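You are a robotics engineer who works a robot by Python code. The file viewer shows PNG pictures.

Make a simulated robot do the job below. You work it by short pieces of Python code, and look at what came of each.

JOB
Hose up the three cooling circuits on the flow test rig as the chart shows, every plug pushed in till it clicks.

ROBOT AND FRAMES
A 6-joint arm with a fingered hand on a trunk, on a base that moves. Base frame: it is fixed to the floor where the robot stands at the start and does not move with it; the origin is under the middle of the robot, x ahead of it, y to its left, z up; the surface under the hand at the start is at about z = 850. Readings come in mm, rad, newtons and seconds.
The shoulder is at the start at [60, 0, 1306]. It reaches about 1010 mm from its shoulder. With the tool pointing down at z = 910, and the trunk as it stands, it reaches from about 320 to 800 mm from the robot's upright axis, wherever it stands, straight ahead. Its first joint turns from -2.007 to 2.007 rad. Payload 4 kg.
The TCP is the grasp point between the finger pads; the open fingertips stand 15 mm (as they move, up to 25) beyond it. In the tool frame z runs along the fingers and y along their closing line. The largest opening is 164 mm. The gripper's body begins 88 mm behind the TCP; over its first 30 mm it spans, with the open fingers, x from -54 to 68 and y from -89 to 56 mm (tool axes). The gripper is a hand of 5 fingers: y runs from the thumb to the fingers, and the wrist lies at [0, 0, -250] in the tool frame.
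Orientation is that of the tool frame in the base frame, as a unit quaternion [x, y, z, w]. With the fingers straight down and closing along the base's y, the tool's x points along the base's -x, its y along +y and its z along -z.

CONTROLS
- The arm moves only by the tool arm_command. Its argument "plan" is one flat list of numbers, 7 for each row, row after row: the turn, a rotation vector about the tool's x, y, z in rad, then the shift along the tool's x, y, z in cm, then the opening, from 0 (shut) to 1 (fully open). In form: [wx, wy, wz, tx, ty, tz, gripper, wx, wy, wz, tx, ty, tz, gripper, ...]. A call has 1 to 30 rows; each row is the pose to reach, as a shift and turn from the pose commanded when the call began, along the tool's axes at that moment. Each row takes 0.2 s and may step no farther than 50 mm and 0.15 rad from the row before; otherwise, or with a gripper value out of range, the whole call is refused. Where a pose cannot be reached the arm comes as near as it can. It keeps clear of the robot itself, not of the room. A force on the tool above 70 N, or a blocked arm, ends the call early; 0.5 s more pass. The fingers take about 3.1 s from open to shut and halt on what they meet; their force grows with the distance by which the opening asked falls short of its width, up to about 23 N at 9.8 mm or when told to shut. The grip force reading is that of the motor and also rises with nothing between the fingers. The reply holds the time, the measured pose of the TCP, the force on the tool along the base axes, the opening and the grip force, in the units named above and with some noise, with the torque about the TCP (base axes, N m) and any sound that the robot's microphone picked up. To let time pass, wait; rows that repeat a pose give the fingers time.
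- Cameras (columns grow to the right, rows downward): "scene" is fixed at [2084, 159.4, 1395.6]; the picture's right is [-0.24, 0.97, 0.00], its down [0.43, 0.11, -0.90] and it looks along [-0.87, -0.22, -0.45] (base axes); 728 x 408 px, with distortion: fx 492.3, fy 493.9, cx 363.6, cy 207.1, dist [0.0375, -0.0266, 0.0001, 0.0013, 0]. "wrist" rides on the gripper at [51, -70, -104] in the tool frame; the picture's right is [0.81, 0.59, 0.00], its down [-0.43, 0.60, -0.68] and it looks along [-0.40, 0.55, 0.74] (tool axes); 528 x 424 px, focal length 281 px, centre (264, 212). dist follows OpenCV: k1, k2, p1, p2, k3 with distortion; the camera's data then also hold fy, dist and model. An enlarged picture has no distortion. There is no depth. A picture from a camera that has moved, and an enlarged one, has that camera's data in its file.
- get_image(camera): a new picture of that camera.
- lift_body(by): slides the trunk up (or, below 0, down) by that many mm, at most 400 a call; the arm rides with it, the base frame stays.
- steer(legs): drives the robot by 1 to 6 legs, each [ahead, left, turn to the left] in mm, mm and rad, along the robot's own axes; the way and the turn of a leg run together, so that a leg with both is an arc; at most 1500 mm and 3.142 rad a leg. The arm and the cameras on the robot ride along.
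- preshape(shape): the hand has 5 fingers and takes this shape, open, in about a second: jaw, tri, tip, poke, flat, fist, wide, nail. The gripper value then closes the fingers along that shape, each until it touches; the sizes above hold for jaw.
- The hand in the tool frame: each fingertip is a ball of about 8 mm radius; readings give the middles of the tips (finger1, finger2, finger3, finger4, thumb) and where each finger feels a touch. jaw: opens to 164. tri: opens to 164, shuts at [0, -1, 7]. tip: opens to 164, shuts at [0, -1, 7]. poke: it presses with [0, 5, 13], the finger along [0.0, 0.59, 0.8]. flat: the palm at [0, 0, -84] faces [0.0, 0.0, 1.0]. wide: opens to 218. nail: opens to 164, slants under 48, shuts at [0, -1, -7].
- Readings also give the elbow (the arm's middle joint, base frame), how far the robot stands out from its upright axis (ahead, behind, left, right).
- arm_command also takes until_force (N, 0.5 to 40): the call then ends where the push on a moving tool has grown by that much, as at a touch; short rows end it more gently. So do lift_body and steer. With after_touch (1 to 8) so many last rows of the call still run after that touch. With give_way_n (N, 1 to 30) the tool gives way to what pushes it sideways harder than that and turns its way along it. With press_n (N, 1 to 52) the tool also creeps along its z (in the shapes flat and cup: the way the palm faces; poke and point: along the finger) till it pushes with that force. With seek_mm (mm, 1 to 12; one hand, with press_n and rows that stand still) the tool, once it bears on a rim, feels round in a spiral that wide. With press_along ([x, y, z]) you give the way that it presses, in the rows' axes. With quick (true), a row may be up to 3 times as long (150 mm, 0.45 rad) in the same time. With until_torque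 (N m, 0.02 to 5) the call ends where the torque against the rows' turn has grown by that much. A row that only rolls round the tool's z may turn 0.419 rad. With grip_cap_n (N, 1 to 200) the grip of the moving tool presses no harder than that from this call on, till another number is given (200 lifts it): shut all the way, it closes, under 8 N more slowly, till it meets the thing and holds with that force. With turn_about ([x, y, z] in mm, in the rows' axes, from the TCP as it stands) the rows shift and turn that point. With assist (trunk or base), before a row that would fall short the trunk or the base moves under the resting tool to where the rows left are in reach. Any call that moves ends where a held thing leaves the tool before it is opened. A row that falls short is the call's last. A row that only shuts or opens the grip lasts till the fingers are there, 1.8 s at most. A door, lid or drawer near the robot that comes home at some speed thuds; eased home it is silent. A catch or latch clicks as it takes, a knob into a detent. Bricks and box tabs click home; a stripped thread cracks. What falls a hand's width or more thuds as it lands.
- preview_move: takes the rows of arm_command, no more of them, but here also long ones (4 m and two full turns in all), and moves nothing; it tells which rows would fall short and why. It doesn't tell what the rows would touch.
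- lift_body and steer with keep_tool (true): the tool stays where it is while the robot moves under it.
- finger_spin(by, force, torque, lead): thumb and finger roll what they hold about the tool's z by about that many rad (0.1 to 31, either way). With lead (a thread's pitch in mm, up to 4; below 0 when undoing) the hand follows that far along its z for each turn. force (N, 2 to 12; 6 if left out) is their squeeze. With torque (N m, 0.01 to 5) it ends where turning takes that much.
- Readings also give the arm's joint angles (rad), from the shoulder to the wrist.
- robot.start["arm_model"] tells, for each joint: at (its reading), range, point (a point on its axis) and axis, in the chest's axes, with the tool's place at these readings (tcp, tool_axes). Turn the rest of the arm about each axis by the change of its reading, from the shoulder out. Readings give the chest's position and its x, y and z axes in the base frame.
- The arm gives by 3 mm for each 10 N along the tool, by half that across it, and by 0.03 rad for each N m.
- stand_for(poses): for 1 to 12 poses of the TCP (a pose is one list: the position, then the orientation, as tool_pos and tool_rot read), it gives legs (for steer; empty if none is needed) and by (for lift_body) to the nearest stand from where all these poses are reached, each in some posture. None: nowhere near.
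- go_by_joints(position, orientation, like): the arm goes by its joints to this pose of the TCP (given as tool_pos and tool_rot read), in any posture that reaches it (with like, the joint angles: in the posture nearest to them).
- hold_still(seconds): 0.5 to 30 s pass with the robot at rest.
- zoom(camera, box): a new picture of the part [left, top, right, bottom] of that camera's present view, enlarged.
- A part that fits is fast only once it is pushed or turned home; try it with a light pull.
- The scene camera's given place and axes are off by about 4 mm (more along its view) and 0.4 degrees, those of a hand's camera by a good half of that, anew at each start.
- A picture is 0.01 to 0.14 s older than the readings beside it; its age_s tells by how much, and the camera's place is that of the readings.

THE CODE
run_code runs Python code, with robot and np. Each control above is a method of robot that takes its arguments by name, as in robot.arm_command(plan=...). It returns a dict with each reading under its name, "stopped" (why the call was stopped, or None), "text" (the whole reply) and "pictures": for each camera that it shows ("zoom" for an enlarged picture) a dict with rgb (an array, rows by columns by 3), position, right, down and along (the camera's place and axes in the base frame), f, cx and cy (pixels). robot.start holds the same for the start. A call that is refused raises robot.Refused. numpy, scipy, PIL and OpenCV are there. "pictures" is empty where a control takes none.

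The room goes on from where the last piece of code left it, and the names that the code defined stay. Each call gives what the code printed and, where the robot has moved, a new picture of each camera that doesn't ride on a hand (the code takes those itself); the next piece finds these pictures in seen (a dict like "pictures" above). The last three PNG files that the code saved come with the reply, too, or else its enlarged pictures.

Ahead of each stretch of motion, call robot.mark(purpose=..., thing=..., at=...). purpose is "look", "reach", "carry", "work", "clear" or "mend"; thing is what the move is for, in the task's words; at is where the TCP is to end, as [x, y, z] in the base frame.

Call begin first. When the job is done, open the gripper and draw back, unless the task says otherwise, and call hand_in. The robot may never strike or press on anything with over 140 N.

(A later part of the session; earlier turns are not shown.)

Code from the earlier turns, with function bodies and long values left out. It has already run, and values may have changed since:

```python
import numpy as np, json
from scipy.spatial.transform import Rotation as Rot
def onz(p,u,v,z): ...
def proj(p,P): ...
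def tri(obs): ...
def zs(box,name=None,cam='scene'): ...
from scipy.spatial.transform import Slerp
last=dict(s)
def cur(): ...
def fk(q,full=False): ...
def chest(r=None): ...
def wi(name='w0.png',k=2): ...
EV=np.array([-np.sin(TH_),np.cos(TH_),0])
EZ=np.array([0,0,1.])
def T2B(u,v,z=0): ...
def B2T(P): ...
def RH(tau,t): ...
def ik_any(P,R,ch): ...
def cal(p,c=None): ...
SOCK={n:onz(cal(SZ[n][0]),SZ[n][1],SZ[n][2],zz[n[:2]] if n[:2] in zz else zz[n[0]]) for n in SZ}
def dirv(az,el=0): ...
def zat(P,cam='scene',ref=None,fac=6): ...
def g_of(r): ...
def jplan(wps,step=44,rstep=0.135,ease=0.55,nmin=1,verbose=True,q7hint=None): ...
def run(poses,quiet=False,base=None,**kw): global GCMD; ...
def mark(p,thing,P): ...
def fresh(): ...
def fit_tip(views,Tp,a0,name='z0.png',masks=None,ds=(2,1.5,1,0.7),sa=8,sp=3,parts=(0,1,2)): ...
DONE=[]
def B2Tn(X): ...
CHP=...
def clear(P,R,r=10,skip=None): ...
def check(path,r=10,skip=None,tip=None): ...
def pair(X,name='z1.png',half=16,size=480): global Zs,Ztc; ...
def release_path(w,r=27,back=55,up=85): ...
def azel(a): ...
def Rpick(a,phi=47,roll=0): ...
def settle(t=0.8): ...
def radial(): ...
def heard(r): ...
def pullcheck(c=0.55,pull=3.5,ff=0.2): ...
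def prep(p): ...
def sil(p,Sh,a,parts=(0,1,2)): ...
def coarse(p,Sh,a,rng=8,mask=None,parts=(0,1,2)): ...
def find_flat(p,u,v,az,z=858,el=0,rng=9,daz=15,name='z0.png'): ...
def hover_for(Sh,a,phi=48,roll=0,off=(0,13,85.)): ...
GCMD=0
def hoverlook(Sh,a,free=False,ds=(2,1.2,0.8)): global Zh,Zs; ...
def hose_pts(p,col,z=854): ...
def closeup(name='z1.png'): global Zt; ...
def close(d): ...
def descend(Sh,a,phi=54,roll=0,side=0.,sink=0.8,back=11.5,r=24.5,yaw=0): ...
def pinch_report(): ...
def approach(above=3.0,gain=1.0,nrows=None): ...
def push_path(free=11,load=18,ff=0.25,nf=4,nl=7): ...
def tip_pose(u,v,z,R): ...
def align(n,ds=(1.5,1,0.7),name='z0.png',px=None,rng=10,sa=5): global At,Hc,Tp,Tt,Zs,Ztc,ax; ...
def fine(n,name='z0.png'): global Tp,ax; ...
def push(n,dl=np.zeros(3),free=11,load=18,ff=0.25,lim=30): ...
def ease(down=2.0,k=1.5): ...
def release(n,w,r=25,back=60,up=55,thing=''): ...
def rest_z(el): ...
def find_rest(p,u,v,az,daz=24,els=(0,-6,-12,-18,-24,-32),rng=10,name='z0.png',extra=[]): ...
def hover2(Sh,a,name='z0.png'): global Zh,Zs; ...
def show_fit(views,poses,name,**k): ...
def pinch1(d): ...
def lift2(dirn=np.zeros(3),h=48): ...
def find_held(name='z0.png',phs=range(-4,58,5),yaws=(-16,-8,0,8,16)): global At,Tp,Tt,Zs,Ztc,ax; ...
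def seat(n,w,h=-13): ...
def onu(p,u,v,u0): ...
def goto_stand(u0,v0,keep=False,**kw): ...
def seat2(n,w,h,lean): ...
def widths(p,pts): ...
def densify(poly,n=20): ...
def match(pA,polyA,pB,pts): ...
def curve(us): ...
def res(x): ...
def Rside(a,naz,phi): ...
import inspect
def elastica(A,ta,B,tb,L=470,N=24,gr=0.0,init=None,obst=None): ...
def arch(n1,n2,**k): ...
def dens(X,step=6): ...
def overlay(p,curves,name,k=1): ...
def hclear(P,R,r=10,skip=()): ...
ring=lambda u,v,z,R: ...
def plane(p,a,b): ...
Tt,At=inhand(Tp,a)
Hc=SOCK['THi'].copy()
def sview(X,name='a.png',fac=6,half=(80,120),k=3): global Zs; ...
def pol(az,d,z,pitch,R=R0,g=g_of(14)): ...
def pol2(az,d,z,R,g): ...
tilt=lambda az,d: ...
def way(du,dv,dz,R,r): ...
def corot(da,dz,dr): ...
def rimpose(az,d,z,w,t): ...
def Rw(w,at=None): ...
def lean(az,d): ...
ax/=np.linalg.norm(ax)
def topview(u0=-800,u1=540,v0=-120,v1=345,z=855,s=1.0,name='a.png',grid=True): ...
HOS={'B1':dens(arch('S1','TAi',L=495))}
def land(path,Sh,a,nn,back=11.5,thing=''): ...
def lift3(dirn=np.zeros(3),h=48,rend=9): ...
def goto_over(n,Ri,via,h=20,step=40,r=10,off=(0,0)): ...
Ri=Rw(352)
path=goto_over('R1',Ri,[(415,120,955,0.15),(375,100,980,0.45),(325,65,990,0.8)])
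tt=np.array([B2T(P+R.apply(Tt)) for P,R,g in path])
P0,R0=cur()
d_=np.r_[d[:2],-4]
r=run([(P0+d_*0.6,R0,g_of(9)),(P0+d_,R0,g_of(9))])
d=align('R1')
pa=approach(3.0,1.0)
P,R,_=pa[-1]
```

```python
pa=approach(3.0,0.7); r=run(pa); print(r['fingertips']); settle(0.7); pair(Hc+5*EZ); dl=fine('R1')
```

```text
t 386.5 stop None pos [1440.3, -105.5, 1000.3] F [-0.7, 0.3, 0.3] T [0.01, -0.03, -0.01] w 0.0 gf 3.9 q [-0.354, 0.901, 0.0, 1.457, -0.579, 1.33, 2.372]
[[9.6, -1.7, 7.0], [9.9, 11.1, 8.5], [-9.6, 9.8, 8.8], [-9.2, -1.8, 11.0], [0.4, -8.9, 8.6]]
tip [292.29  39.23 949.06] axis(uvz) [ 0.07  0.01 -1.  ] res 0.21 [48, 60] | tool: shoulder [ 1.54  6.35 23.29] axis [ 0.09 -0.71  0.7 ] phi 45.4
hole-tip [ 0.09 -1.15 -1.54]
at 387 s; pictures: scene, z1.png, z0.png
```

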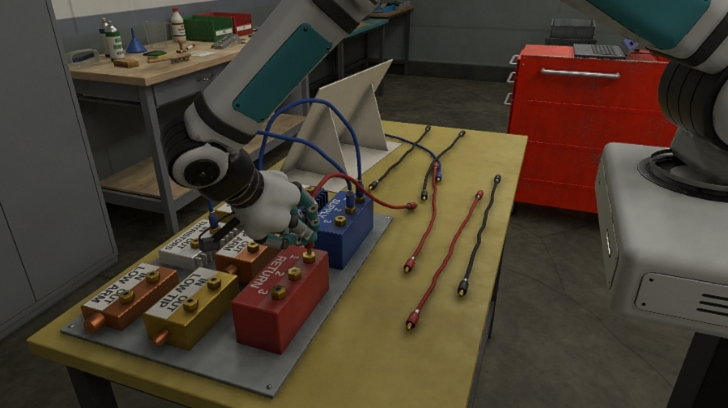

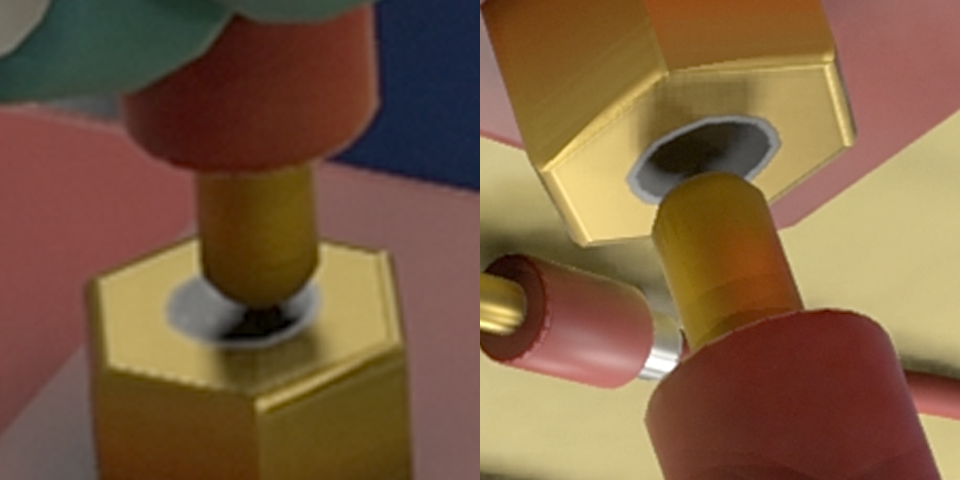

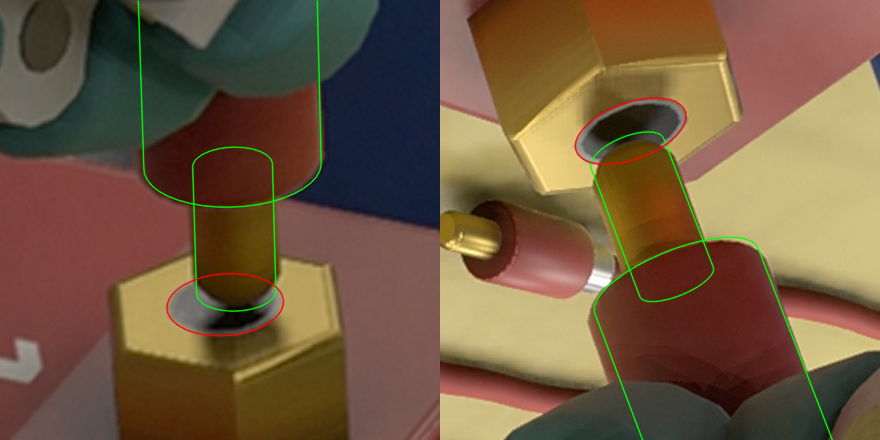

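```python
mark('work','red plug into RETURN 1',cur()[0]-20*EZ)
r=push('R1',np.r_[dl[:2],0],free=11,load=19,ff=0.1)
```

```text
t 390.0 stop None pos [1441.6, -105.2, 980.5] F [1.5, 1.0, 23.9] T [0.05, 0.37, -0.02] w 0.0 gf 4.9 q [-0.358, 0.962, 0.0, 1.415, -0.588, 1.328, 2.386]
HEARD ['heard: snap'] moved [  1.8   2.2 -21.4] [[9.0, 0.0, 6.3], [8.8, 13.3, 10.0], [-8.8, 12.1, 8.7], [-9.5, 0.2, 11.5], [-0.5, -6.1, 9.5]] [None, [9.4, 7.6, 13.2], None, None, None]
at 390 s; pictures: scene, z1.png
```

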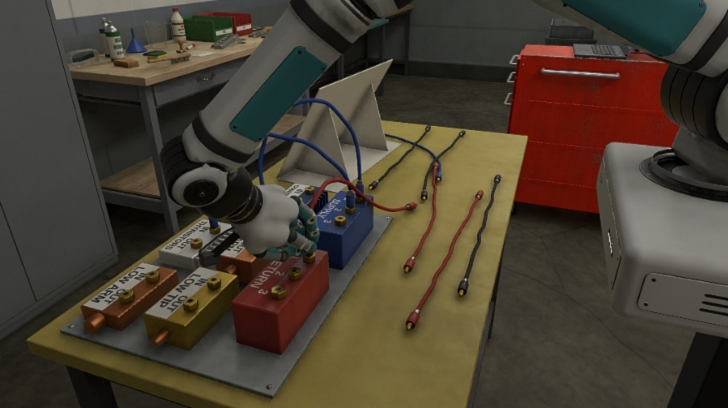

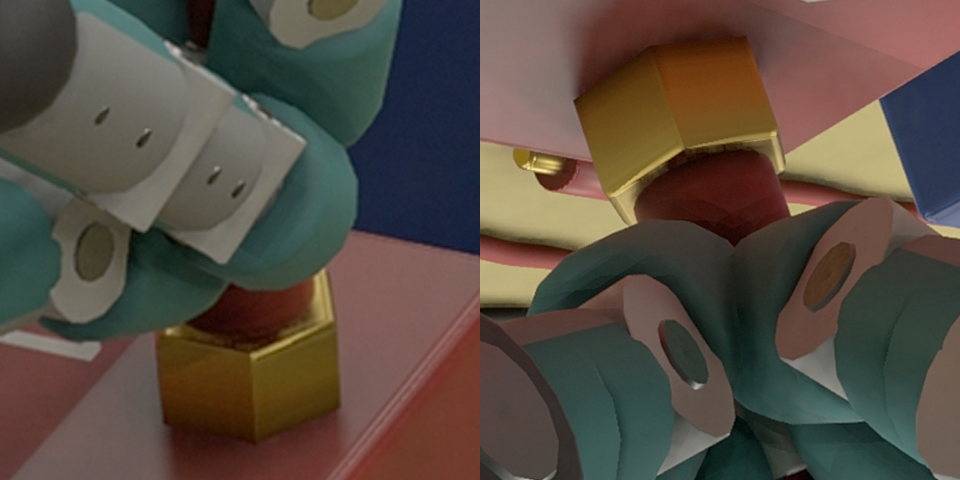

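```python
r=pullcheck(c=0.55,pull=4.5,ff=0.1); pair(Hc+8*EZ,half=28)
if not heard(r):
    DONE.append('R1'); w=azel(cur()[1].apply([0,-1,0]))[0]
    path=release_path(w,27,55,60); check(path,skip='R1'); print([round(ik_any(P,R,chest())[1],2) for P,R,g in path],w)
```

```text
t 391.2 stop None pos [1440.6, -105.2, 988.4] F [1.1, 2.2, -1.7] T [-0.01, -0.1, -0.03] w 0.0 gf 5.2 q [-0.353, 0.937, 0.0, 1.433, -0.579, 1.326, 2.372]
moved [-1.   0.   7.9] []
min clearance (5, 'R2*') at row 1 of 6
[np.float64(0.09), np.float64(0.07), np.float64(0.05), np.float64(0.01), np.float64(-0.04), np.float64(-0.06)] 355.2269327466009
at 391 s; pictures: scene, z1.png
```

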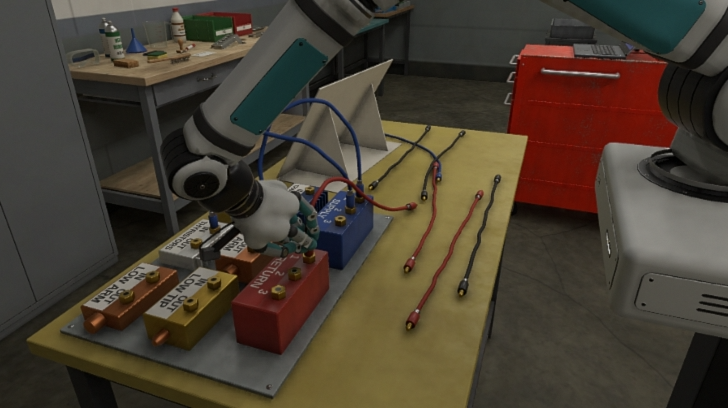

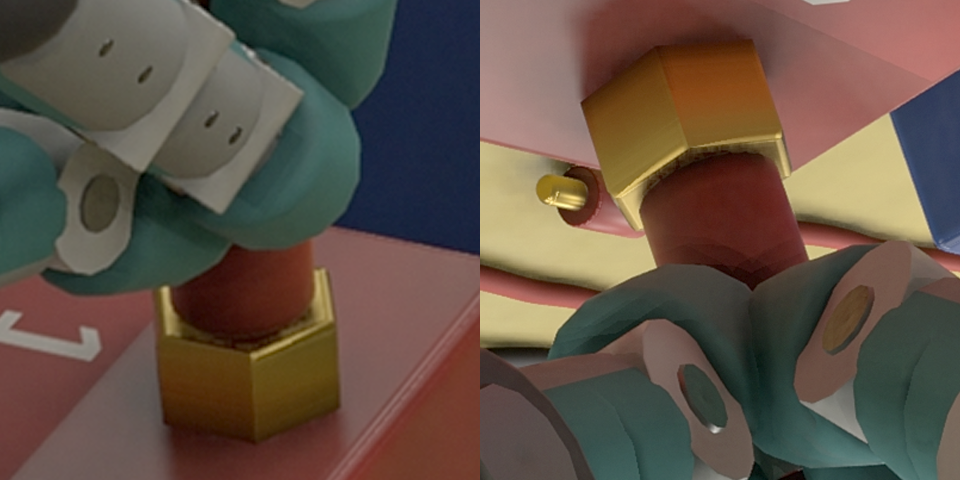

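```python
Zs=cal(zs([345,165,466,233],'b.png'))
```

```text
at 391 s; pictures: b.png
```

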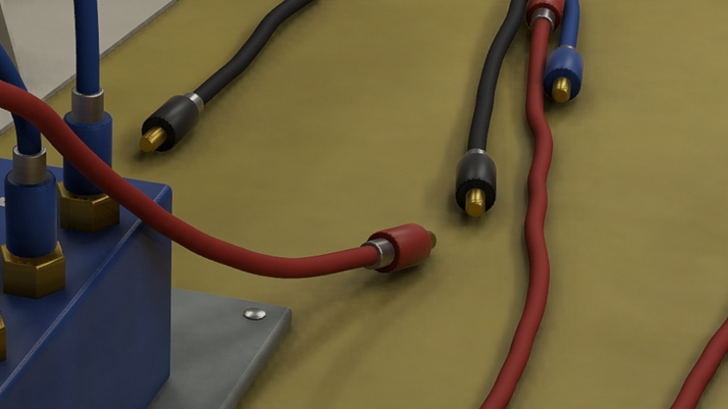

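```python
P0,R0=cur(); h=dirv(355); Rend=RH(110,8)
pre=[(P0-1.0*EZ,R0,g_of(27))]
up1=lean(355,-6)*R0; up2=lean(355,-18)*R0
rest=[(P0+h*6+EZ*4,R0,g_of(27)),(P0+h*18+EZ*13,lean(355,-2)*R0,g_of(28)),(P0+h*34+EZ*28,up1,g_of(29))]
# continue as a joint-space curve from the last of these rows
sv=dict(last); svg=GCMD
last=dict(last); last['tool_pos']=list(rest[-1][0]); last['tool_rot']=list(rest[-1][1].as_quat()); GCMD=rest[-1][2]
tail=jplan([(P0+h*62+EZ*62+EV*15,up2,g_of(30)),(T2B(360,130,1085),RH(45,-8),g_of(32)),(T2B(290,205,1085),Rend,g_of(34))])
last=sv; GCMD=svg
path=pre+rest+tail; check(path,skip='R1')
HOS['Rd1']=dens(elastica(SOCK['R1']+36*EZ,EZ,T2B(-85,100,862),dirv(340,12),L=480,gr=0.003))
print([hclear(P,R,30)['Rd1'] for P,R,g in path[::2]]); overlay(cal(zs([250,120,466,250],None)),[(HOS['Rd1'][::3],(255,255,0))],'b.png',1)
```

```text
rows 20 joint margins [1.58 0.46 0.32 2.41 0.1  0.71] q end [-0.11  0.15  0.    2.24 -0.04  0.89 -0.21]
min clearance (6, 'R2*') at row 1 of 24
[(5, 136), (17, 155), (40, 179), (76, 216), (94, 237), (103, 247), (111, 256), (116, 262), (118, 266), (120, 272), (123, 279), (133, 289)]
at 391 s; pictures: b.png
```

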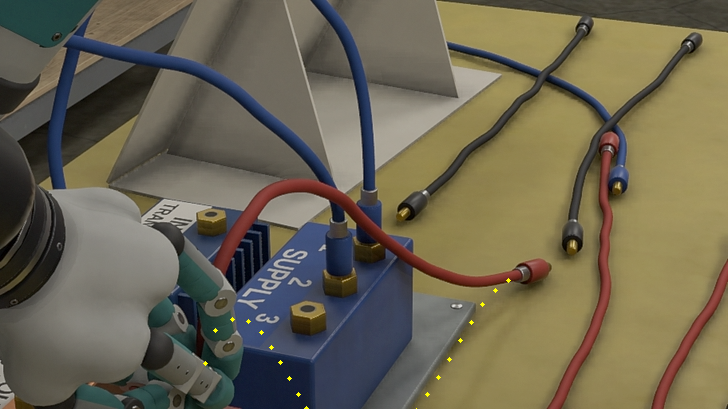

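```python
mark('clear','red hose at RETURN 1',path[-1][0])
r=run(path,grip_cap_n=200); print(heard(r))
mark('reach','red hose, free plug',T2B(-40,110,930))
r=goto_stand(75,622); fresh()
Wr=cal(wi('a.png')); Zs=cal(zs([345,165,466,233],'b.png'))
```

```text
t 397.4 stop None pos [1436.8, 64.1, 1084.6] F [0.5, -0.1, 0.3] T [0.01, 0.02, 0.01] w 51.5 gf 0.0 q [-0.115, 0.148, 0.0, 2.243, -0.042, 0.887, -0.206]
[]
t 399.3 stop None pos [1252.7, 80.8, 1084.4] F [0.7, -0.3, 0.0] T [0.03, -0.01, 0.04] w 51.5 gf 0.0 q [-0.117, 0.148, 0.0, 2.243, -0.047, 0.885, -0.202]
leg [   2.03 -181.15    0.  ] now [  75.7   622.82 1259.9 ] -90.4 []
at 399 s; pictures: scene, a.png, b.png
```

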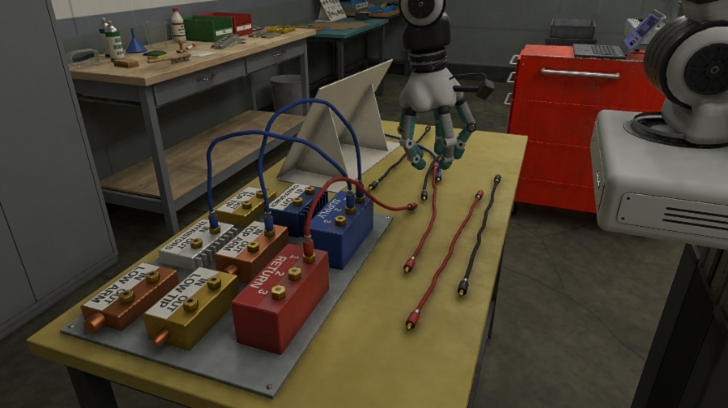

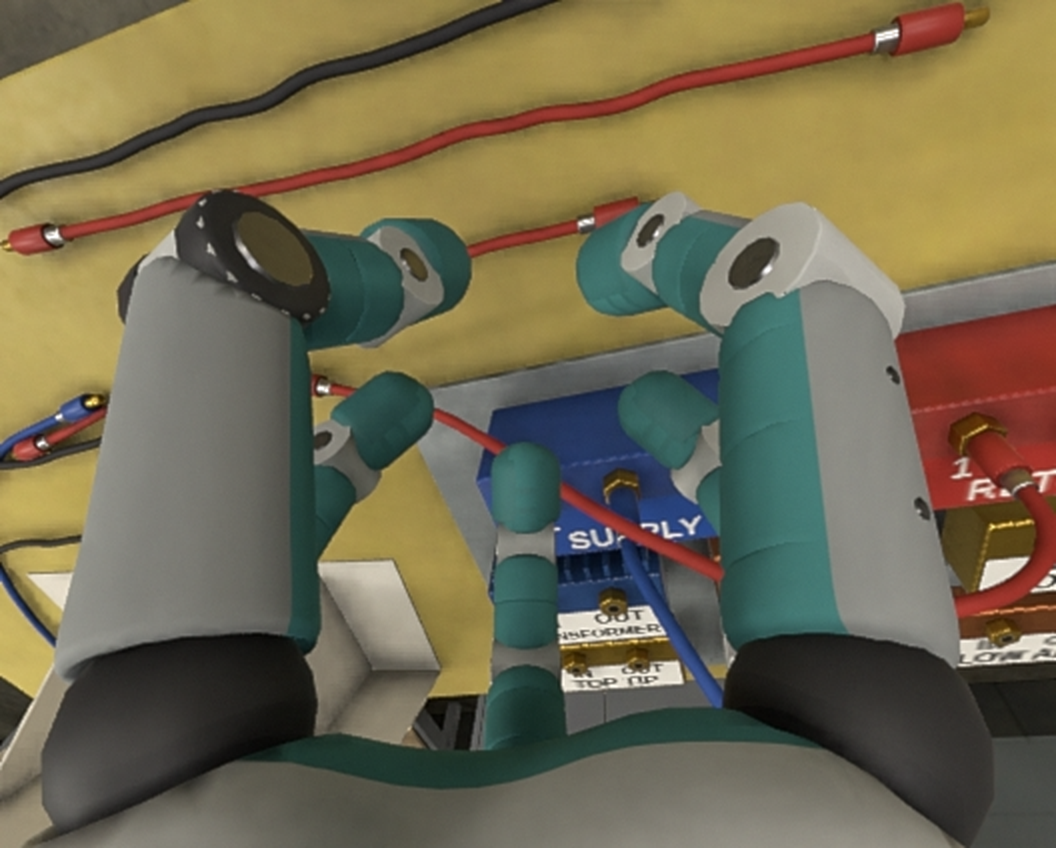

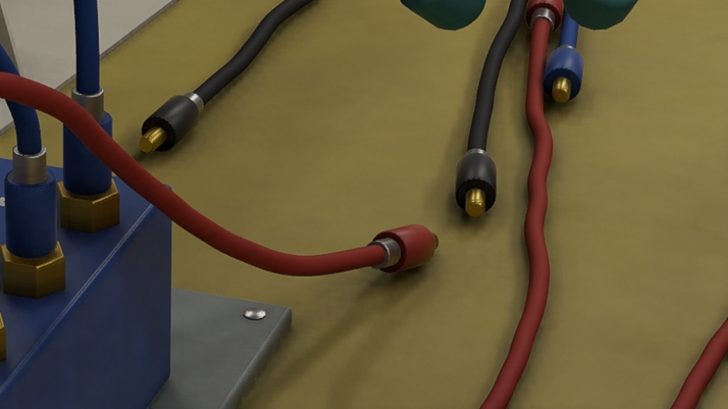

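```python
Fe,e=tri([(Zs,383,254),(Wr,326/2,387/2)]); print(B2T(Fe),e)
polyS=[(383,254),(345,261),(300,266),(262,259),(220,237),(180,211),(140,180),(100,142),(60,107),(30,93),(0,85)]
ptsW=[(345/2,391/2),(445/2,420/2),(490/2,445/2),(570/2,494/2),(620/2,525/2)]
Cr=match(Zs,polyS,Wr,ptsW)
t=B2T(Fe+dirv(160,-12)*23); Sh,a=find_rest(Zs,t[0],t[1],160,daz=21,els=(0,-6,-12,-18,-24)); print(B2T(Sh),azel(a))
```

```text
[-94.19 108.51 864.85] [0.6771429403944211, 0.6771429403944335]
(172.5, 195.5) [-79.35 103.41 868.82] 0.06 [359. 258.]
(222.5, 210.0) [ -0.32  84.91 904.  ] 0.13 [254. 256.]
(245.0, 222.5) [ 32.1   76.56 929.04] 0.16 [205. 228.]
(285.0, 247.0) [ 81.18  65.2  971.55] 0.14 [128. 170.]
(310.0, 262.5) [106.88  61.37 995.55] 0.04 [ 91. 133.]
rest fits [(1.9, [-96.1, 110.8, 167.7, -16.6, 0.1]), (1.84, [-97.1, 116.5, 181.0, -20.1, -0.0]), (1.79, [-96.5, 116.1, 179.1, -22.9, 0.0])]
[-96.09 110.77 865.18] (np.float64(167.69255191270076), np.float64(-16.614758601914122))
at 399 s; pictures: z0.png
```

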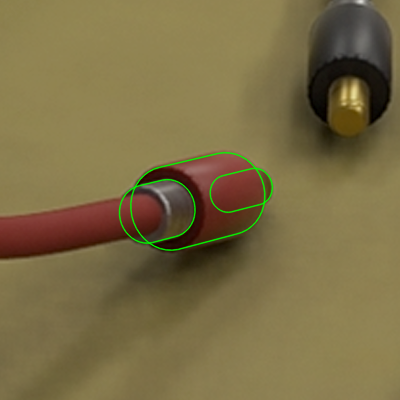

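```python
HOS['Rd1']=dens(np.vstack([Fe,Cr,T2B(170,52,1035),T2B(240,43,1045),T2B(280,38,1020),SOCK['R1']+36*EZ]))
Sh,a=T2B(-100,110,864),dirv(166,-15)
def hover3(Sh,a,phi=48,yaw=0,roll=0,up=42,back=22):
    R,nn=Rpick(a,phi,roll); R=Rot.from_rotvec(-nn*np.radians(yaw))*R
    return Sh-12*a-R.apply([0,0.809*25.8,6.3])-nn*up-a*back,R
for yaw in (0,6,12):
    Ph,Rp=hover3(Sh,a,48,yaw); pa,nn=descend(Sh,a,phi=48,sink=2.2,back=12,yaw=yaw); P,R,_=pa[-1]
    print(yaw,azel(Rp.apply([0,0,1])),hclear(Ph,Rp,32),clear(Ph,Rp,32),hclear(P,R,24.5),clear(P,R,24.5),ik_any(P,R,chest())[1])
Ph,Rp=hover3(Sh,a,48,5); P0,R0=cur(); sl=Slerp([0,1],Rot.concatenate([R0,Rp]))
path=jplan([(T2B(-40,160,1010),sl(0.75),g_of(34)),(Ph,Rp,g_of(34))]); check(path); print([hclear(P,R,34) for P,R,g in path[::2]])
```

```text
0 (np.float64(166.0), np.float64(-63.000000000000014)) {'B1': (30, 156), 'B2': (88, 204), 'Rd1': (28, 170)} (43, 'S') {'B1': (18, 162), 'B2': (73, 206), 'Rd1': (1, 130)} (5, 'table') 0.6845167765722862
6 (np.float64(174.82606885678925), np.float64(-62.88051159484284)) {'B1': (40, 161), 'B2': (95, 209), 'Rd1': (27, 171)} (39, 'S') {'B1': (28, 167), 'B2': (79, 211), 'Rd1': (1, 131)} (5, 'table') 0.6298096686136652
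12 (np.float64(183.55100986285393), np.float64(-62.52621946624965)) {'B1': (51, 166), 'B2': (103, 214), 'Rd1': (27, 173)} (36, 'S') {'B1': (41, 172), 'B2': (87, 216), 'Rd1': (1, 133)} (4, 'table') 0.5770430077946074
rows 11 joint margins [1.84 0.48 0.33 1.99 0.53 2.24] q end [ 0.11  0.72  0.    1.97 -0.87  0.64 -0.76]
min clearance (39, 'S') at row 10 of 11
[{'B1': (95, 237), 'B2': (114, 260), 'Rd1': (112, 253)}, {'B1': (80, 222), 'B2': (106, 250), 'Rd1': (106, 251)}, {'B1': (67, 204), 'B2': (101, 239), 'Rd1': (100, 244)}, {'B1': (63, 187), 'B2': (105, 229), 'Rd1': (87, 231)}, {'B1': (60, 167), 'B2': (109, 214), 'Rd1': (50, 197)}, {'B1': (38, 160), 'B2': (93, 208), 'Rd1': (27, 171)}]
at 399 s; pictures: none, as the robot has not moved
```

```python
mark('reach','red hose, free plug',Ph)
r=run(path); print(heard(r)); settle(0.8); fresh()
Wr=cal(wi('a.png')); Zh=zat(Sh+10*a,'wrist',Wr,fac=3.2); Zs=zat(Sh)
t=B2T(Sh+13*a); S1_,a1=find_rest(Zh,t[0],t[1],azel(a)[0],daz=15,els=(-6,-12,-18),name=None); print(B2T(S1_),azel(a1))
S3_,a3=fit_tip([Zs,Zh],S1_+39*a1,a1,ds=(2,1.2,0.8),name='z0.png',sa=4,sp=2); print('two views',B2T(S3_-39*a3),azel(a3))
```

```text
t 402.0 stop None pos [1045.9, 6.1, 930.3] F [-0.1, 0.1, -0.8] T [0.0, -0.03, 0.01] w 51.4 gf 0.1 q [0.112, 0.703, 0.0, 1.99, -0.871, 0.634, -0.757]
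[]
rest fits [(1.93, [-99.8, 109.3, 167.8, -20.7, 1.5]), (1.92, [-99.8, 109.1, 167.6, -20.2, 1.1]), (1.89, [-99.9, 109.1, 167.7, -20.5, 0.9])]
[-99.76 109.29 868.2 ] (np.float64(167.81469145640196), np.float64(-20.654193187833673))
tip [-135.54  117.44  855.64] axis(uvz) [-0.93  0.21 -0.31] res 0.15 [18, 137] | tool: shoulder [ 1.84 24.32 59.85] axis [ 0.07 -0.7   0.71] phi 44.8
two views [-99.44 109.11 867.83] (np.float64(166.99771890630694), np.float64(-18.218783780300306))
at 402 s; pictures: scene, a.png, z0.png
```

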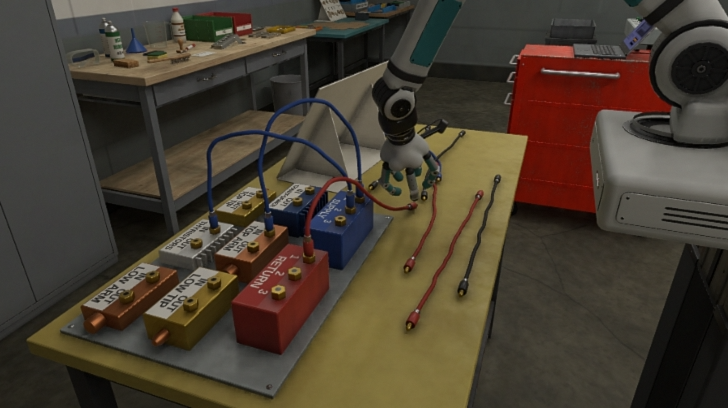

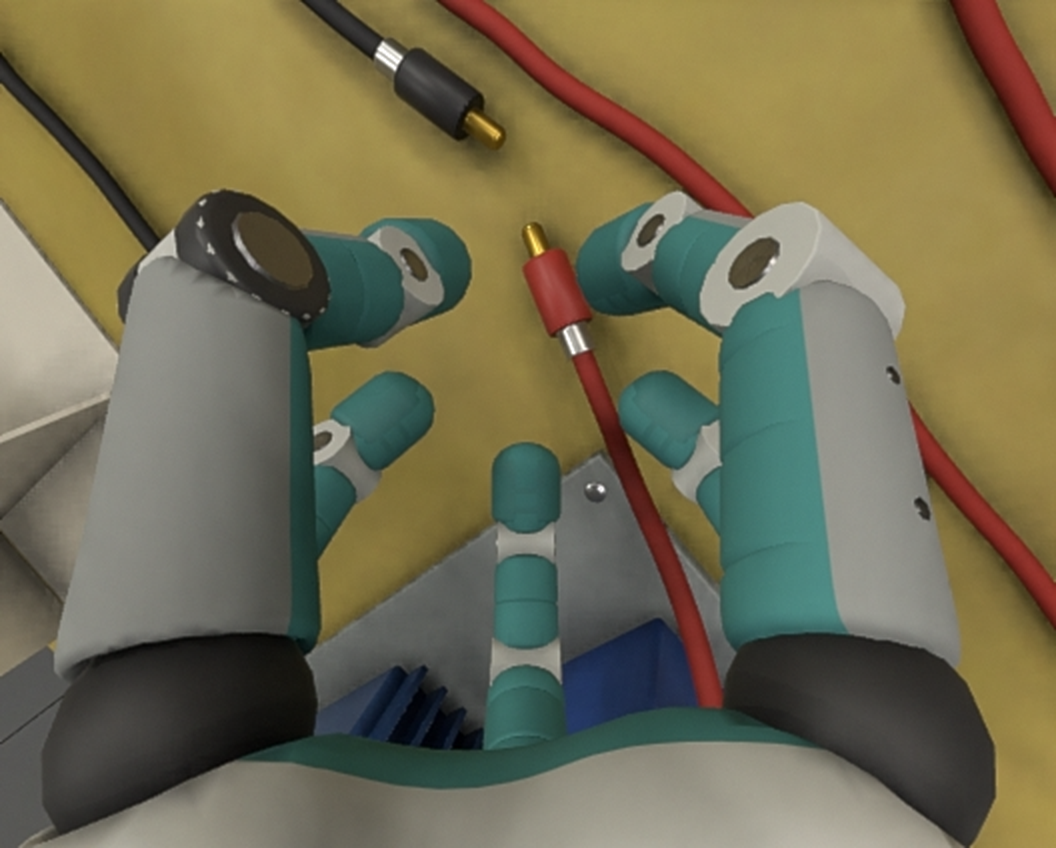

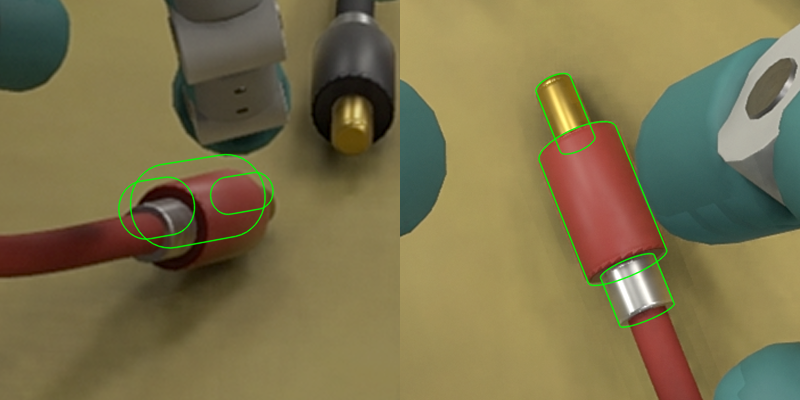

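```python
S3=S3_-39*a3; Sh=onz(Zh,*proj(Zh,S3),864.3); Tn=onz(Zh,*proj(Zh,S3_),854); a=(Tn-Sh)/np.linalg.norm(Tn-Sh); print(B2T(Sh),azel(a),np.linalg.norm(Tn-Sh))
show_fit([Zs,Zh],[(Sh,a)]*2,'z0.png')
path,nn=descend(Sh,a,phi=48,sink=2.2,back=12,yaw=3); check(path)
r=land(path,Sh,a,nn,12,'red hose, free plug')
```

```text
[-99.42 108.03 864.3 ] (np.float64(166.10177139579025), np.float64(-15.357855420787832)) 38.89039377083433
min clearance (5, 'table') at row 6 of 6
t 403.7 stop None pos [1037.5, 8.9, 875.9] F [0.4, -0.3, 0.2] T [-0.02, -0.01, 0.0] w 33.0 gf 0.1 q [0.134, 0.85, 0.0, 1.913, -0.915, 0.599, -0.693]
[[20.8, -7.3, 5.7], [14.0, 17.9, 6.4], [-13.1, 17.8, 5.6], [-21.1, -7.8, 5.9], [-0.4, -23.7, 5.5]] None []
tips z 862.9 863.8 ahead 2.1 side 0.8 down 3.7
at 404 s; pictures: scene, z0.png, z1.png
```

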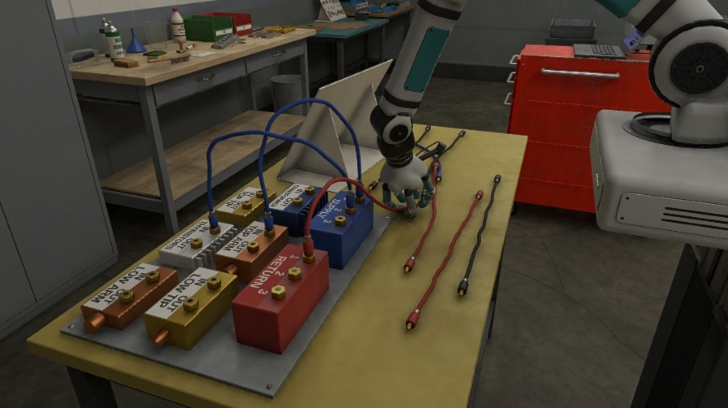

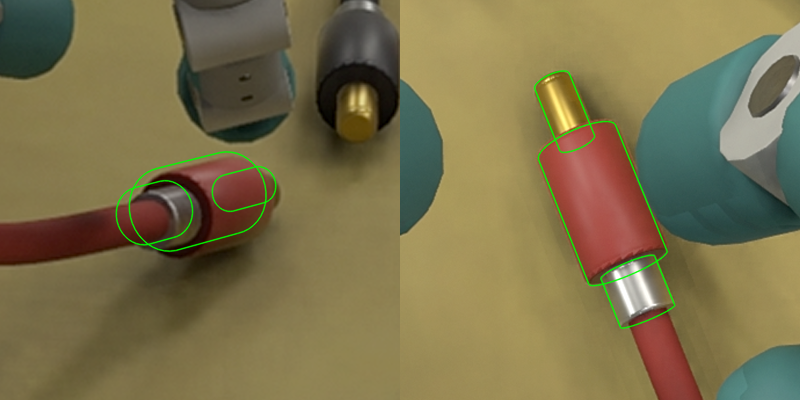

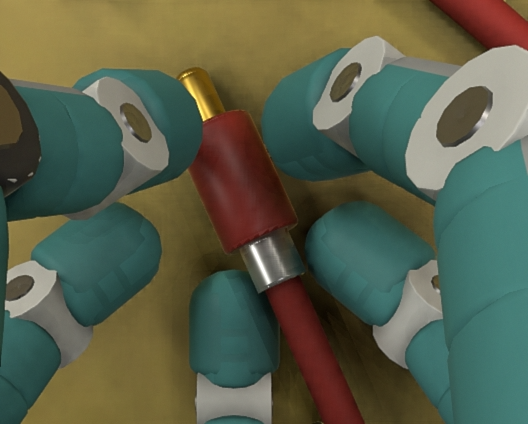

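```python
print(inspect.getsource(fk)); print(len(CHP),B2Tn(CHP).max(0),B2Tn(CHP).min(0))
def arm_pts(P,R,ch=None):
    ch=ch or chest(); q,m=ik_any(P,R,ch); o=fk(q,True); return q,m,o
q,m,o=arm_pts(*cur()); print(type(o),[np.shape(x) for x in o]); print(last['elbow'])
```

```text
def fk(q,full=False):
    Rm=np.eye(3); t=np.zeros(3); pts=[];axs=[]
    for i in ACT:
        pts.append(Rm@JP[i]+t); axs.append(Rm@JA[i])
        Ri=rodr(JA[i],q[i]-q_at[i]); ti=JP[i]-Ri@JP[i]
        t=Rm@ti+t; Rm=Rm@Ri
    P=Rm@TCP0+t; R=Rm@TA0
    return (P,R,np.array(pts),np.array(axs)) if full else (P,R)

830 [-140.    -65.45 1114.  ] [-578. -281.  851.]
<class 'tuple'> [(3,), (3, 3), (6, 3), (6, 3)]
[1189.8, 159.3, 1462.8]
at 404 s; pictures: none, as the robot has not moved
```

```python
c,A=chest(); print([ (c+A@x).round() for x in o[2]], cur()[0]+cur()[1].apply([0,0,-250]))
def forearm(P,R,ch=None):
    ch=ch or chest(); q,m=ik_any(P,R,ch); pts=fk(q,True)[2]; E=ch[0]+ch[1]@pts[2]; W=P+R.apply([0,0,-250])
    X=W+(E-W)*np.linspace(0,1,16)[:,None]; out={n:int(np.linalg.norm(X[:,None]-H[None],axis=2).min()-58) for n,H in HOS.items()}
    out['chart']=int(np.linalg.norm(X[:,None]-CHP[None],axis=2).min()-54); return round(float(m),2),out
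def nominal(ph): 
    at=np.array([0,-np.sin(np.radians(ph)),np.cos(np.radians(ph))]); return np.array([0,9,9.])+52*at,at
def srv(n,phs,ws,ch=None,skip=(),lns=(0,)):
    for ph in phs:
        tt,at=nominal(ph)
        for w in ws:
          for ln in lns:
            R=lean(90,ln)*Rw(w,at); P=SOCK[n]-13*EZ-R.apply(tt); m,fa=forearm(P,R,ch); hc=hclear(P,R,10,skip)
            print(n,'phi',ph,'w',w,'lean',ln,'margin',m,round(ik_any(P+40*EZ,R,ch or chest())[1],2),clear(P,R,10,n),{k:v for k,v in hc.items() if min(v)<45},'forearm',{k:v for k,v in fa.items() if v<45 and k not in skip})
srv('TTo',(7,25,43),(140,155,170,185),skip=('Rd1',),lns=(0,4))
```

```text
[array([1259.,  442., 1159.]), array([1259.,  441., 1259.]), array([1190.,  158., 1461.]), array([1170.,   76., 1355.]), array([1146.,  -23., 1100.]), array([1115.,  -15., 1038.])] [1145.6   -23.24 1100.13]
TTo phi 7 w 140 lean 0 margin -9.0 -9 (36, 'TR') {} forearm {'B1': 19}
TTo phi 7 w 140 lean 4 margin 0.36 0.32 (31, 'TR') {} forearm {'B1': 35}
TTo phi 7 w 155 lean 0 margin -9.0 -9 (36, 'TR') {} forearm {'B1': -4}
TTo phi 7 w 155 lean 4 margin 0.26 0.23 (31, 'TR') {} forearm {'B1': 31}
TTo phi 7 w 170 lean 0 margin -9.0 -9 (38, 'TR') {} forearm {'B1': -3}
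TTo phi 7 w 170 lean 4 margin -9.0 -9 (33, 'TR') {} forearm {'B1': 19}
TTo phi 7 w 185 lean 0 margin -9.0 -9 (38, 'TTi*') {} forearm {'B1': -4}
TTo phi 7 w 185 lean 4 margin -9.0 -9 (37, 'TR') {} forearm {'B1': -9}
TTo phi 25 w 140 lean 0 margin 0.54 0.5 (30, 'TR') {} forearm {}
TTo phi 25 w 140 lean 4 margin 0.66 0.63 (25, 'TR') {} forearm {}
TTo phi 25 w 155 lean 0 margin 0.28 0.26 (28, 'TTi*') {} forearm {}
TTo phi 25 w 155 lean 4 margin 0.45 0.42 (26, 'TR') {} forearm {}
TTo phi 25 w 170 lean 0 margin -9.0 -9 (25, 'TTi*') {} forearm {'B1': 29}
TTo phi 25 w 170 lean 4 margin -9.0 0.1 (25, 'TTi*') {} forearm {}
TTo phi 25 w 185 lean 0 margin -9.0 -9 (25, 'TTi*') {} forearm {'B1': 27}
TTo phi 25 w 185 lean 4 margin -9.0 -9 (25, 'TTi*') {} forearm {'B1': 29}
TTo phi 43 w 140 lean 0 margin 0.62 0.61 (14, 'TR') {} forearm {'chart': 23}
TTo phi 43 w 140 lean 4 margin 0.67 0.66 (9, 'TRi*') {} forearm {'chart': 29}
TTo phi 43 w 155 lean 0 margin 0.32 0.31 (0, 'chart') {} forearm {'chart': -4}
TTo phi 43 w 155 lean 4 margin 0.41 0.39 (-3, 'chart') {} forearm {'chart': -6}
TTo phi 43 w 170 lean 0 margin -9.0 -9 (14, 'TTi*') {} forearm {'chart': -6}
TTo phi 43 w 170 lean 4 margin -9.0 -9 (2, 'chart') {} forearm {'chart': -10}
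TTo phi 43 w 185 lean 0 margin -9.0 -9 (14, 'TTi*') {} forearm {'chart': 1}
TTo phi 43 w 185 lean 4 margin -9.0 -9 (14, 'TTi*') {} forearm {'chart': 0}
at 404 s; pictures: none, as the robot has not moved
```

```python
r=pinch1(nn*2.5-a*2.5); fresh(); closeup('a.png')
f=np.array(r['fingertips']); sp=np.linalg.norm(f[1]-f[2]); print('spacing',sp)
if sp>20.5:
    mark('carry','red plug to TOP TIP OUT',SOCK['TTo']+60*EZ)
    r=lift3(-a*0.3+EV*0.25,h=55,rend=9); settle(1.2); find_held()
```

```text
t 405.1 stop None pos [1039.4, 5.9, 875.5] F [-0.1, -1.2, -0.4] T [0.01, -0.01, 0.01] w 22.1 gf 2.3 q [0.127, 0.855, 0.0, 1.909, -0.913, 0.6, -0.689]
[[16.0, -4.8, 5.0], [9.4, 14.5, 5.6], [-10.0, 14.1, 7.1], [-16.4, -4.6, 5.8], [0.1, -17.8, 5.1]] None
spacing 19.462014284240983
at 405 s; pictures: scene, a.png
```

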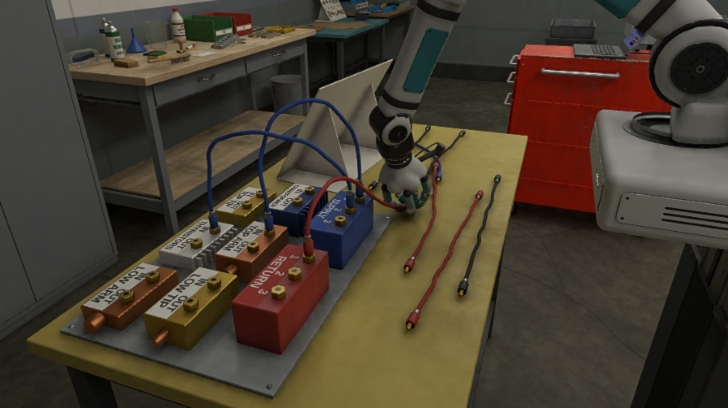

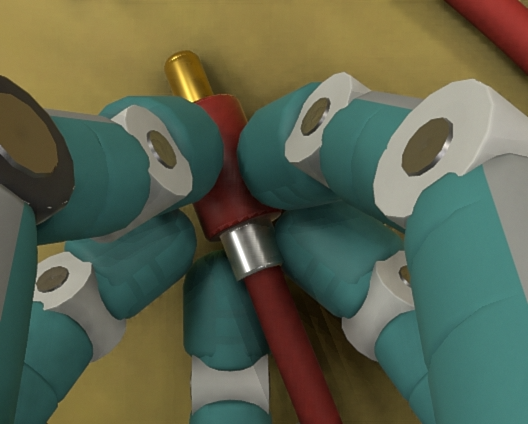

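```python
mark('carry','red plug to TOP TIP OUT',SOCK['TTo']+60*EZ)
r=lift3(-a*0.3+EV*0.25,h=55,rend=9); settle(1.2); find_held()
```

```text
t 407.5 stop None pos [1056.4, 16.4, 935.0] F [0.2, 0.0, -0.3] T [0.02, 0.05, 0.01] w 17.0 gf 5.5 q [0.098, 0.691, 0.0, 2.004, -0.822, 0.654, -0.768]
[[12.2, -4.1, 4.2], [8.6, 10.5, 5.5], [-10.4, 10.4, 5.3], [-12.0, -3.6, 4.8], [-0.1, -13.1, 4.1]] [[7.5, -2.2, 7.0], [8.3, 5.1, 8.4], None, [-7.9, -1.0, 7.4], None]
coarse 31 -8 1.89 e 0.2
tip [-119.03  120.38  892.41] axis(uvz) [-0.8   0.03 -0.61] res 0.18 [22, 42] | tool: shoulder [ 1.76  3.54 18.22] axis [-0.12 -0.43  0.89] phi 25.7
spacing 19.0 behind shoulder 14.1 axis outside pinch by -0.7 side 4.3
at 408 s; pictures: scene, z0.png
```

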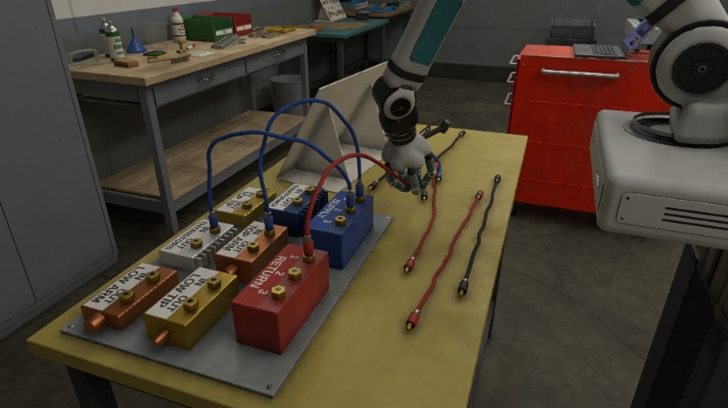

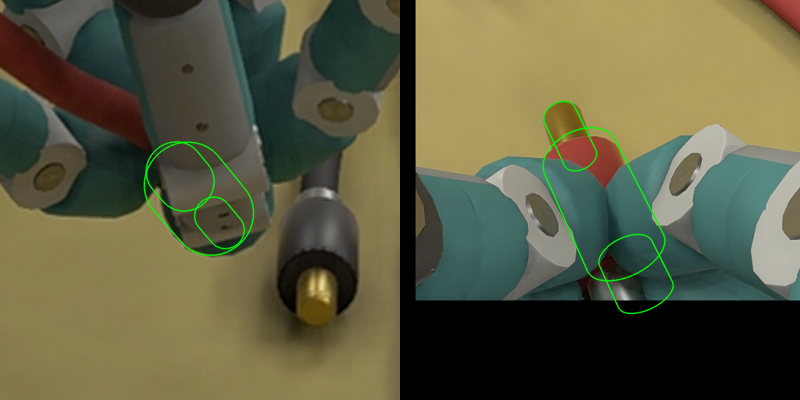

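```python
At=np.array([-0.03,-np.sin(np.radians(28)),np.cos(np.radians(28))]); At/=np.linalg.norm(At); Tt=np.array([0.5,2.5,17.5])+39*At
def rp(u,v,z,R): return T2B(u,v,z)-R.apply([0,0,7]),R,GCMD
Ri=Rw(152); t=B2T(SOCK['TTo'])
wps=[rp(-20,165,1030,RH(172,30)),rp(130,160,1130,RH(180,32)),rp(250,50,1178,RH(195,35)),rp(255,-80,1190,RH(212,38)),rp(185,-172,1185,RH(210,34)),rp(105,-205,1110,lean(90,14)*RH(175,-5)),tip_pose(t[0],t[1]+3,t[2]+60,lean(90,2)*Ri)]
path=jplan(wps,step=44); check(path)
for P,R,g in path[::2]:
    hc=hclear(P,R,10,('Rd1',)); m,fa=forearm(P,R); tp=P+R.apply(Tt)
    print(B2T(P).round(),hc,m,{k:v for k,v in fa.items() if k!='Rd1'},'tip',[int(np.linalg.norm(HOS[k]-tp,axis=1).min()) for k in ('B1','B2')],int(np.linalg.norm(P-SOCK['R1']-36*EZ)))
```

```text
rows 30 joint margins [1.36 0.55 0.37 2.05 0.09 1.4 ] q end [ 0.16  1.22  0.    0.72  0.55  1.09 -1.49]
min clearance (44, 'S') at row 1 of 30
[-79. 121. 943.] {'B1': (45, 158), 'B2': (98, 205)} 0.55 {'B1': 41, 'B2': 94, 'chart': 243} tip [205, 249] 383
[ -45.  155. 1003.] {'B1': (66, 174), 'B2': (103, 218)} 0.41 {'B1': 91, 'B2': 137, 'chart': 306} tip [181, 223] 357
[  17.  163. 1062.] {'B1': (77, 182), 'B2': (95, 223)} 0.38 {'B1': 143, 'B2': 183, 'chart': 379} tip [147, 182] 312
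[  91.  162. 1108.] {'B1': (84, 203), 'B2': (113, 238)} 0.35 {'B1': 202, 'B2': 238, 'chart': 453} tip [127, 148] 267
[ 161.  144. 1153.] {'B1': (116, 224), 'B2': (128, 259)} 0.2 {'B1': 262, 'B2': 296, 'chart': 524} tip [128, 135] 239
[ 225.   88. 1176.] {'B1': (122, 218), 'B2': (137, 253)} 0.11 {'B1': 295, 'B2': 328, 'chart': 569} tip [121, 118] 210
[ 265.   14. 1188.] {'B1': (110, 198), 'B2': (138, 236)} 0.11 {'B1': 306, 'B2': 339, 'chart': 585} tip [90, 109] 207
[ 260.  -73. 1195.] {'B1': (84, 172), 'B2': (111, 208)} 0.17 {'B1': 285, 'B2': 316, 'chart': 559} tip [62, 81] 241
[ 224. -152. 1200.] {'B1': (81, 165), 'B2': (85, 191)} 0.14 {'B1': 253, 'B2': 284, 'chart': 509} tip [104, 70] 295
[ 156. -174. 1169.] {'B1': (55, 137), 'B2': (35, 157)} 0.16 {'B1': 201, 'B2': 229, 'chart': 430} tip [123, 67] 312
[ 134. -185. 1141.] {'B1': (52, 117), 'B2': (20, 132)} 0.26 {'B1': 174, 'B2': 201, 'chart': 370} tip [135, 74] 315
[ 120. -197. 1126.] {'B1': (66, 110), 'B2': (24, 121)} 0.35 {'B1': 162, 'B2': 190, 'chart': 320} tip [146, 81] 323
[ 102. -203. 1115.] {'B1': (83, 111), 'B2': (37, 122)} 0.39 {'B1': 158, 'B2': 189, 'chart': 269} tip [156, 93] 334
[  80. -213. 1074.] {'B1': (104, 122), 'B2': (47, 124)} 0.37 {'B1': 136, 'B2': 175, 'chart': 194} tip [168, 109] 340
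[  65. -218. 1018.] {'B1': (126, 139), 'B2': (69, 142)} 0.33 {'B1': 110, 'B2': 157, 'chart': 110} tip [175, 119] 344
at 408 s; pictures: none, as the robot has not moved
```

```python
path=jplan(wps[:4],step=44)
r=run(path); print(heard(r),r['fingertips']); settle(0.8); fresh()
Wr=cal(wi('a.png')); Zs=cal(zs([130,0,480,270],'b.png'))
```

```text
rows 17 joint margins [1.36 0.56 0.37 2.05 0.09 1.64] q end [-0.52  0.68  0.    1.28 -0.71  1.24 -1.36]
t 409.8 stop stopped in row 10: the held thing left the tool; the commanded pose is now the measured one pos [1259.9, 39.1, 1122.4] F [0.0, 0.7, 0.0] T [-0.03, -0.03, 0.0] w 16.8 gf 4.9 q [-0.408, 0.246, 0.0, 2.101, -0.56, 1.115, -0.803]
[] [[12.2, -4.1, 4.2], [8.5, 10.2, 5.7], [-10.4, 10.4, 5.3], [-12.0, -3.6, 4.8], [-0.1, -13.1, 4.1]]
at 412 s; pictures: scene, a.png, b.png
```

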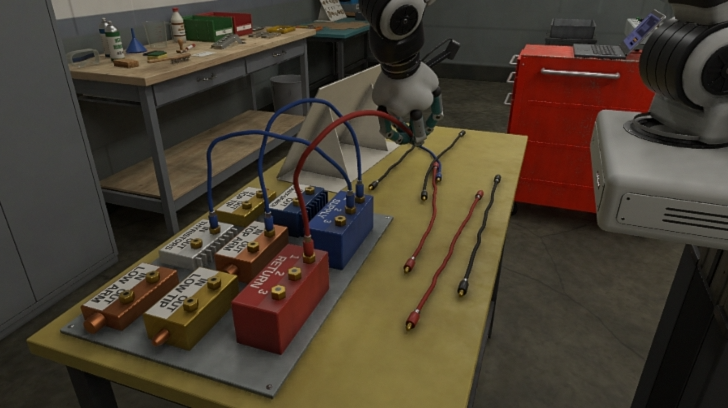

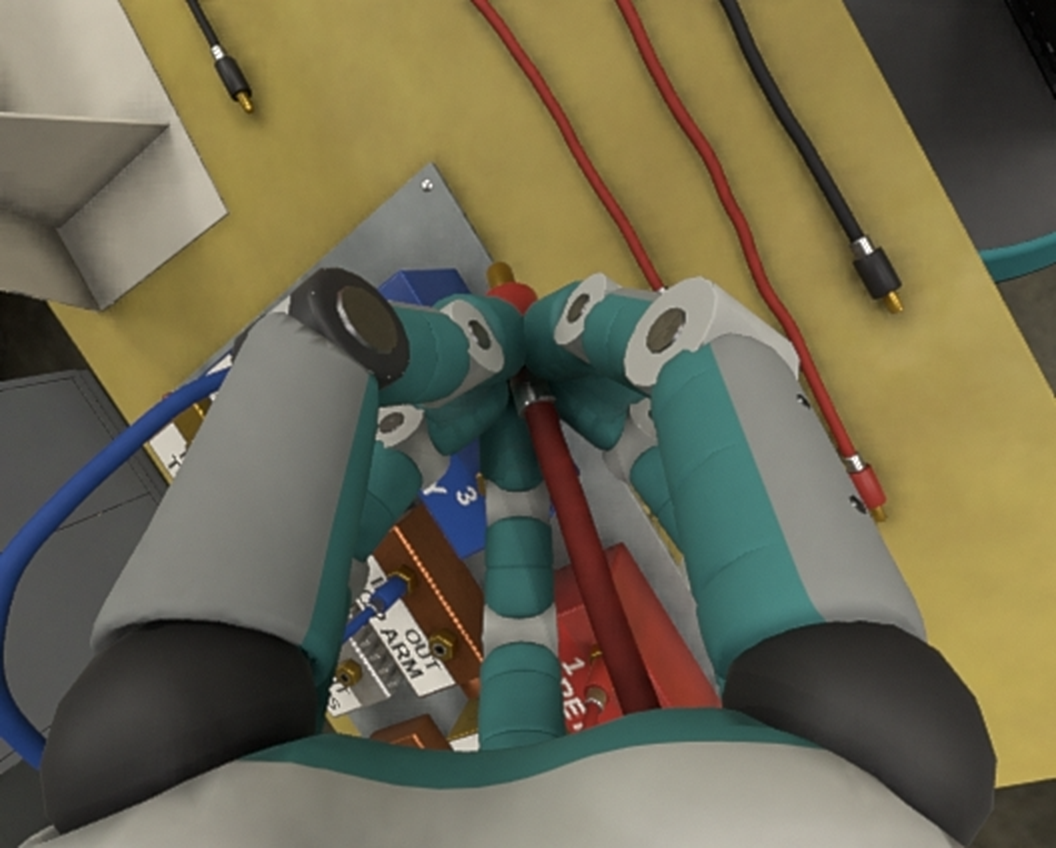

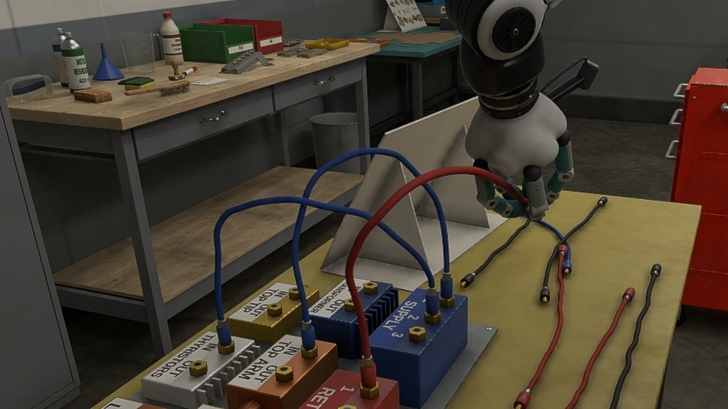

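```python
path=jplan(wps[2:4],step=44)
r=run(path); print(heard(r),r['fingertips']); settle(0.8); fresh()
Wr=cal(wi('a.png')); Zs=cal(zs([130,0,480,270],'b.png'))
```

```text
rows 10 joint margins [1.36 0.58 0.49 2.16 0.09 1.64] q end [-0.52  0.68  0.    1.28 -0.71  1.24 -1.36]
t 416.1 stop None pos [1379.1, -211.2, 1197.7] F [-0.3, 0.1, -0.2] T [-0.01, 0.02, 0.0] w 16.7 gf 5.2 q [-0.518, 0.667, 0.0, 1.288, -0.709, 1.246, -1.36]
[] [[10.8, -3.8, 5.1], [8.9, 9.2, 4.6], [-10.4, 10.4, 5.3], [-12.0, -3.6, 4.8], [-0.1, -13.1, 4.1]]
at 418 s; pictures: scene, a.png, b.png
```

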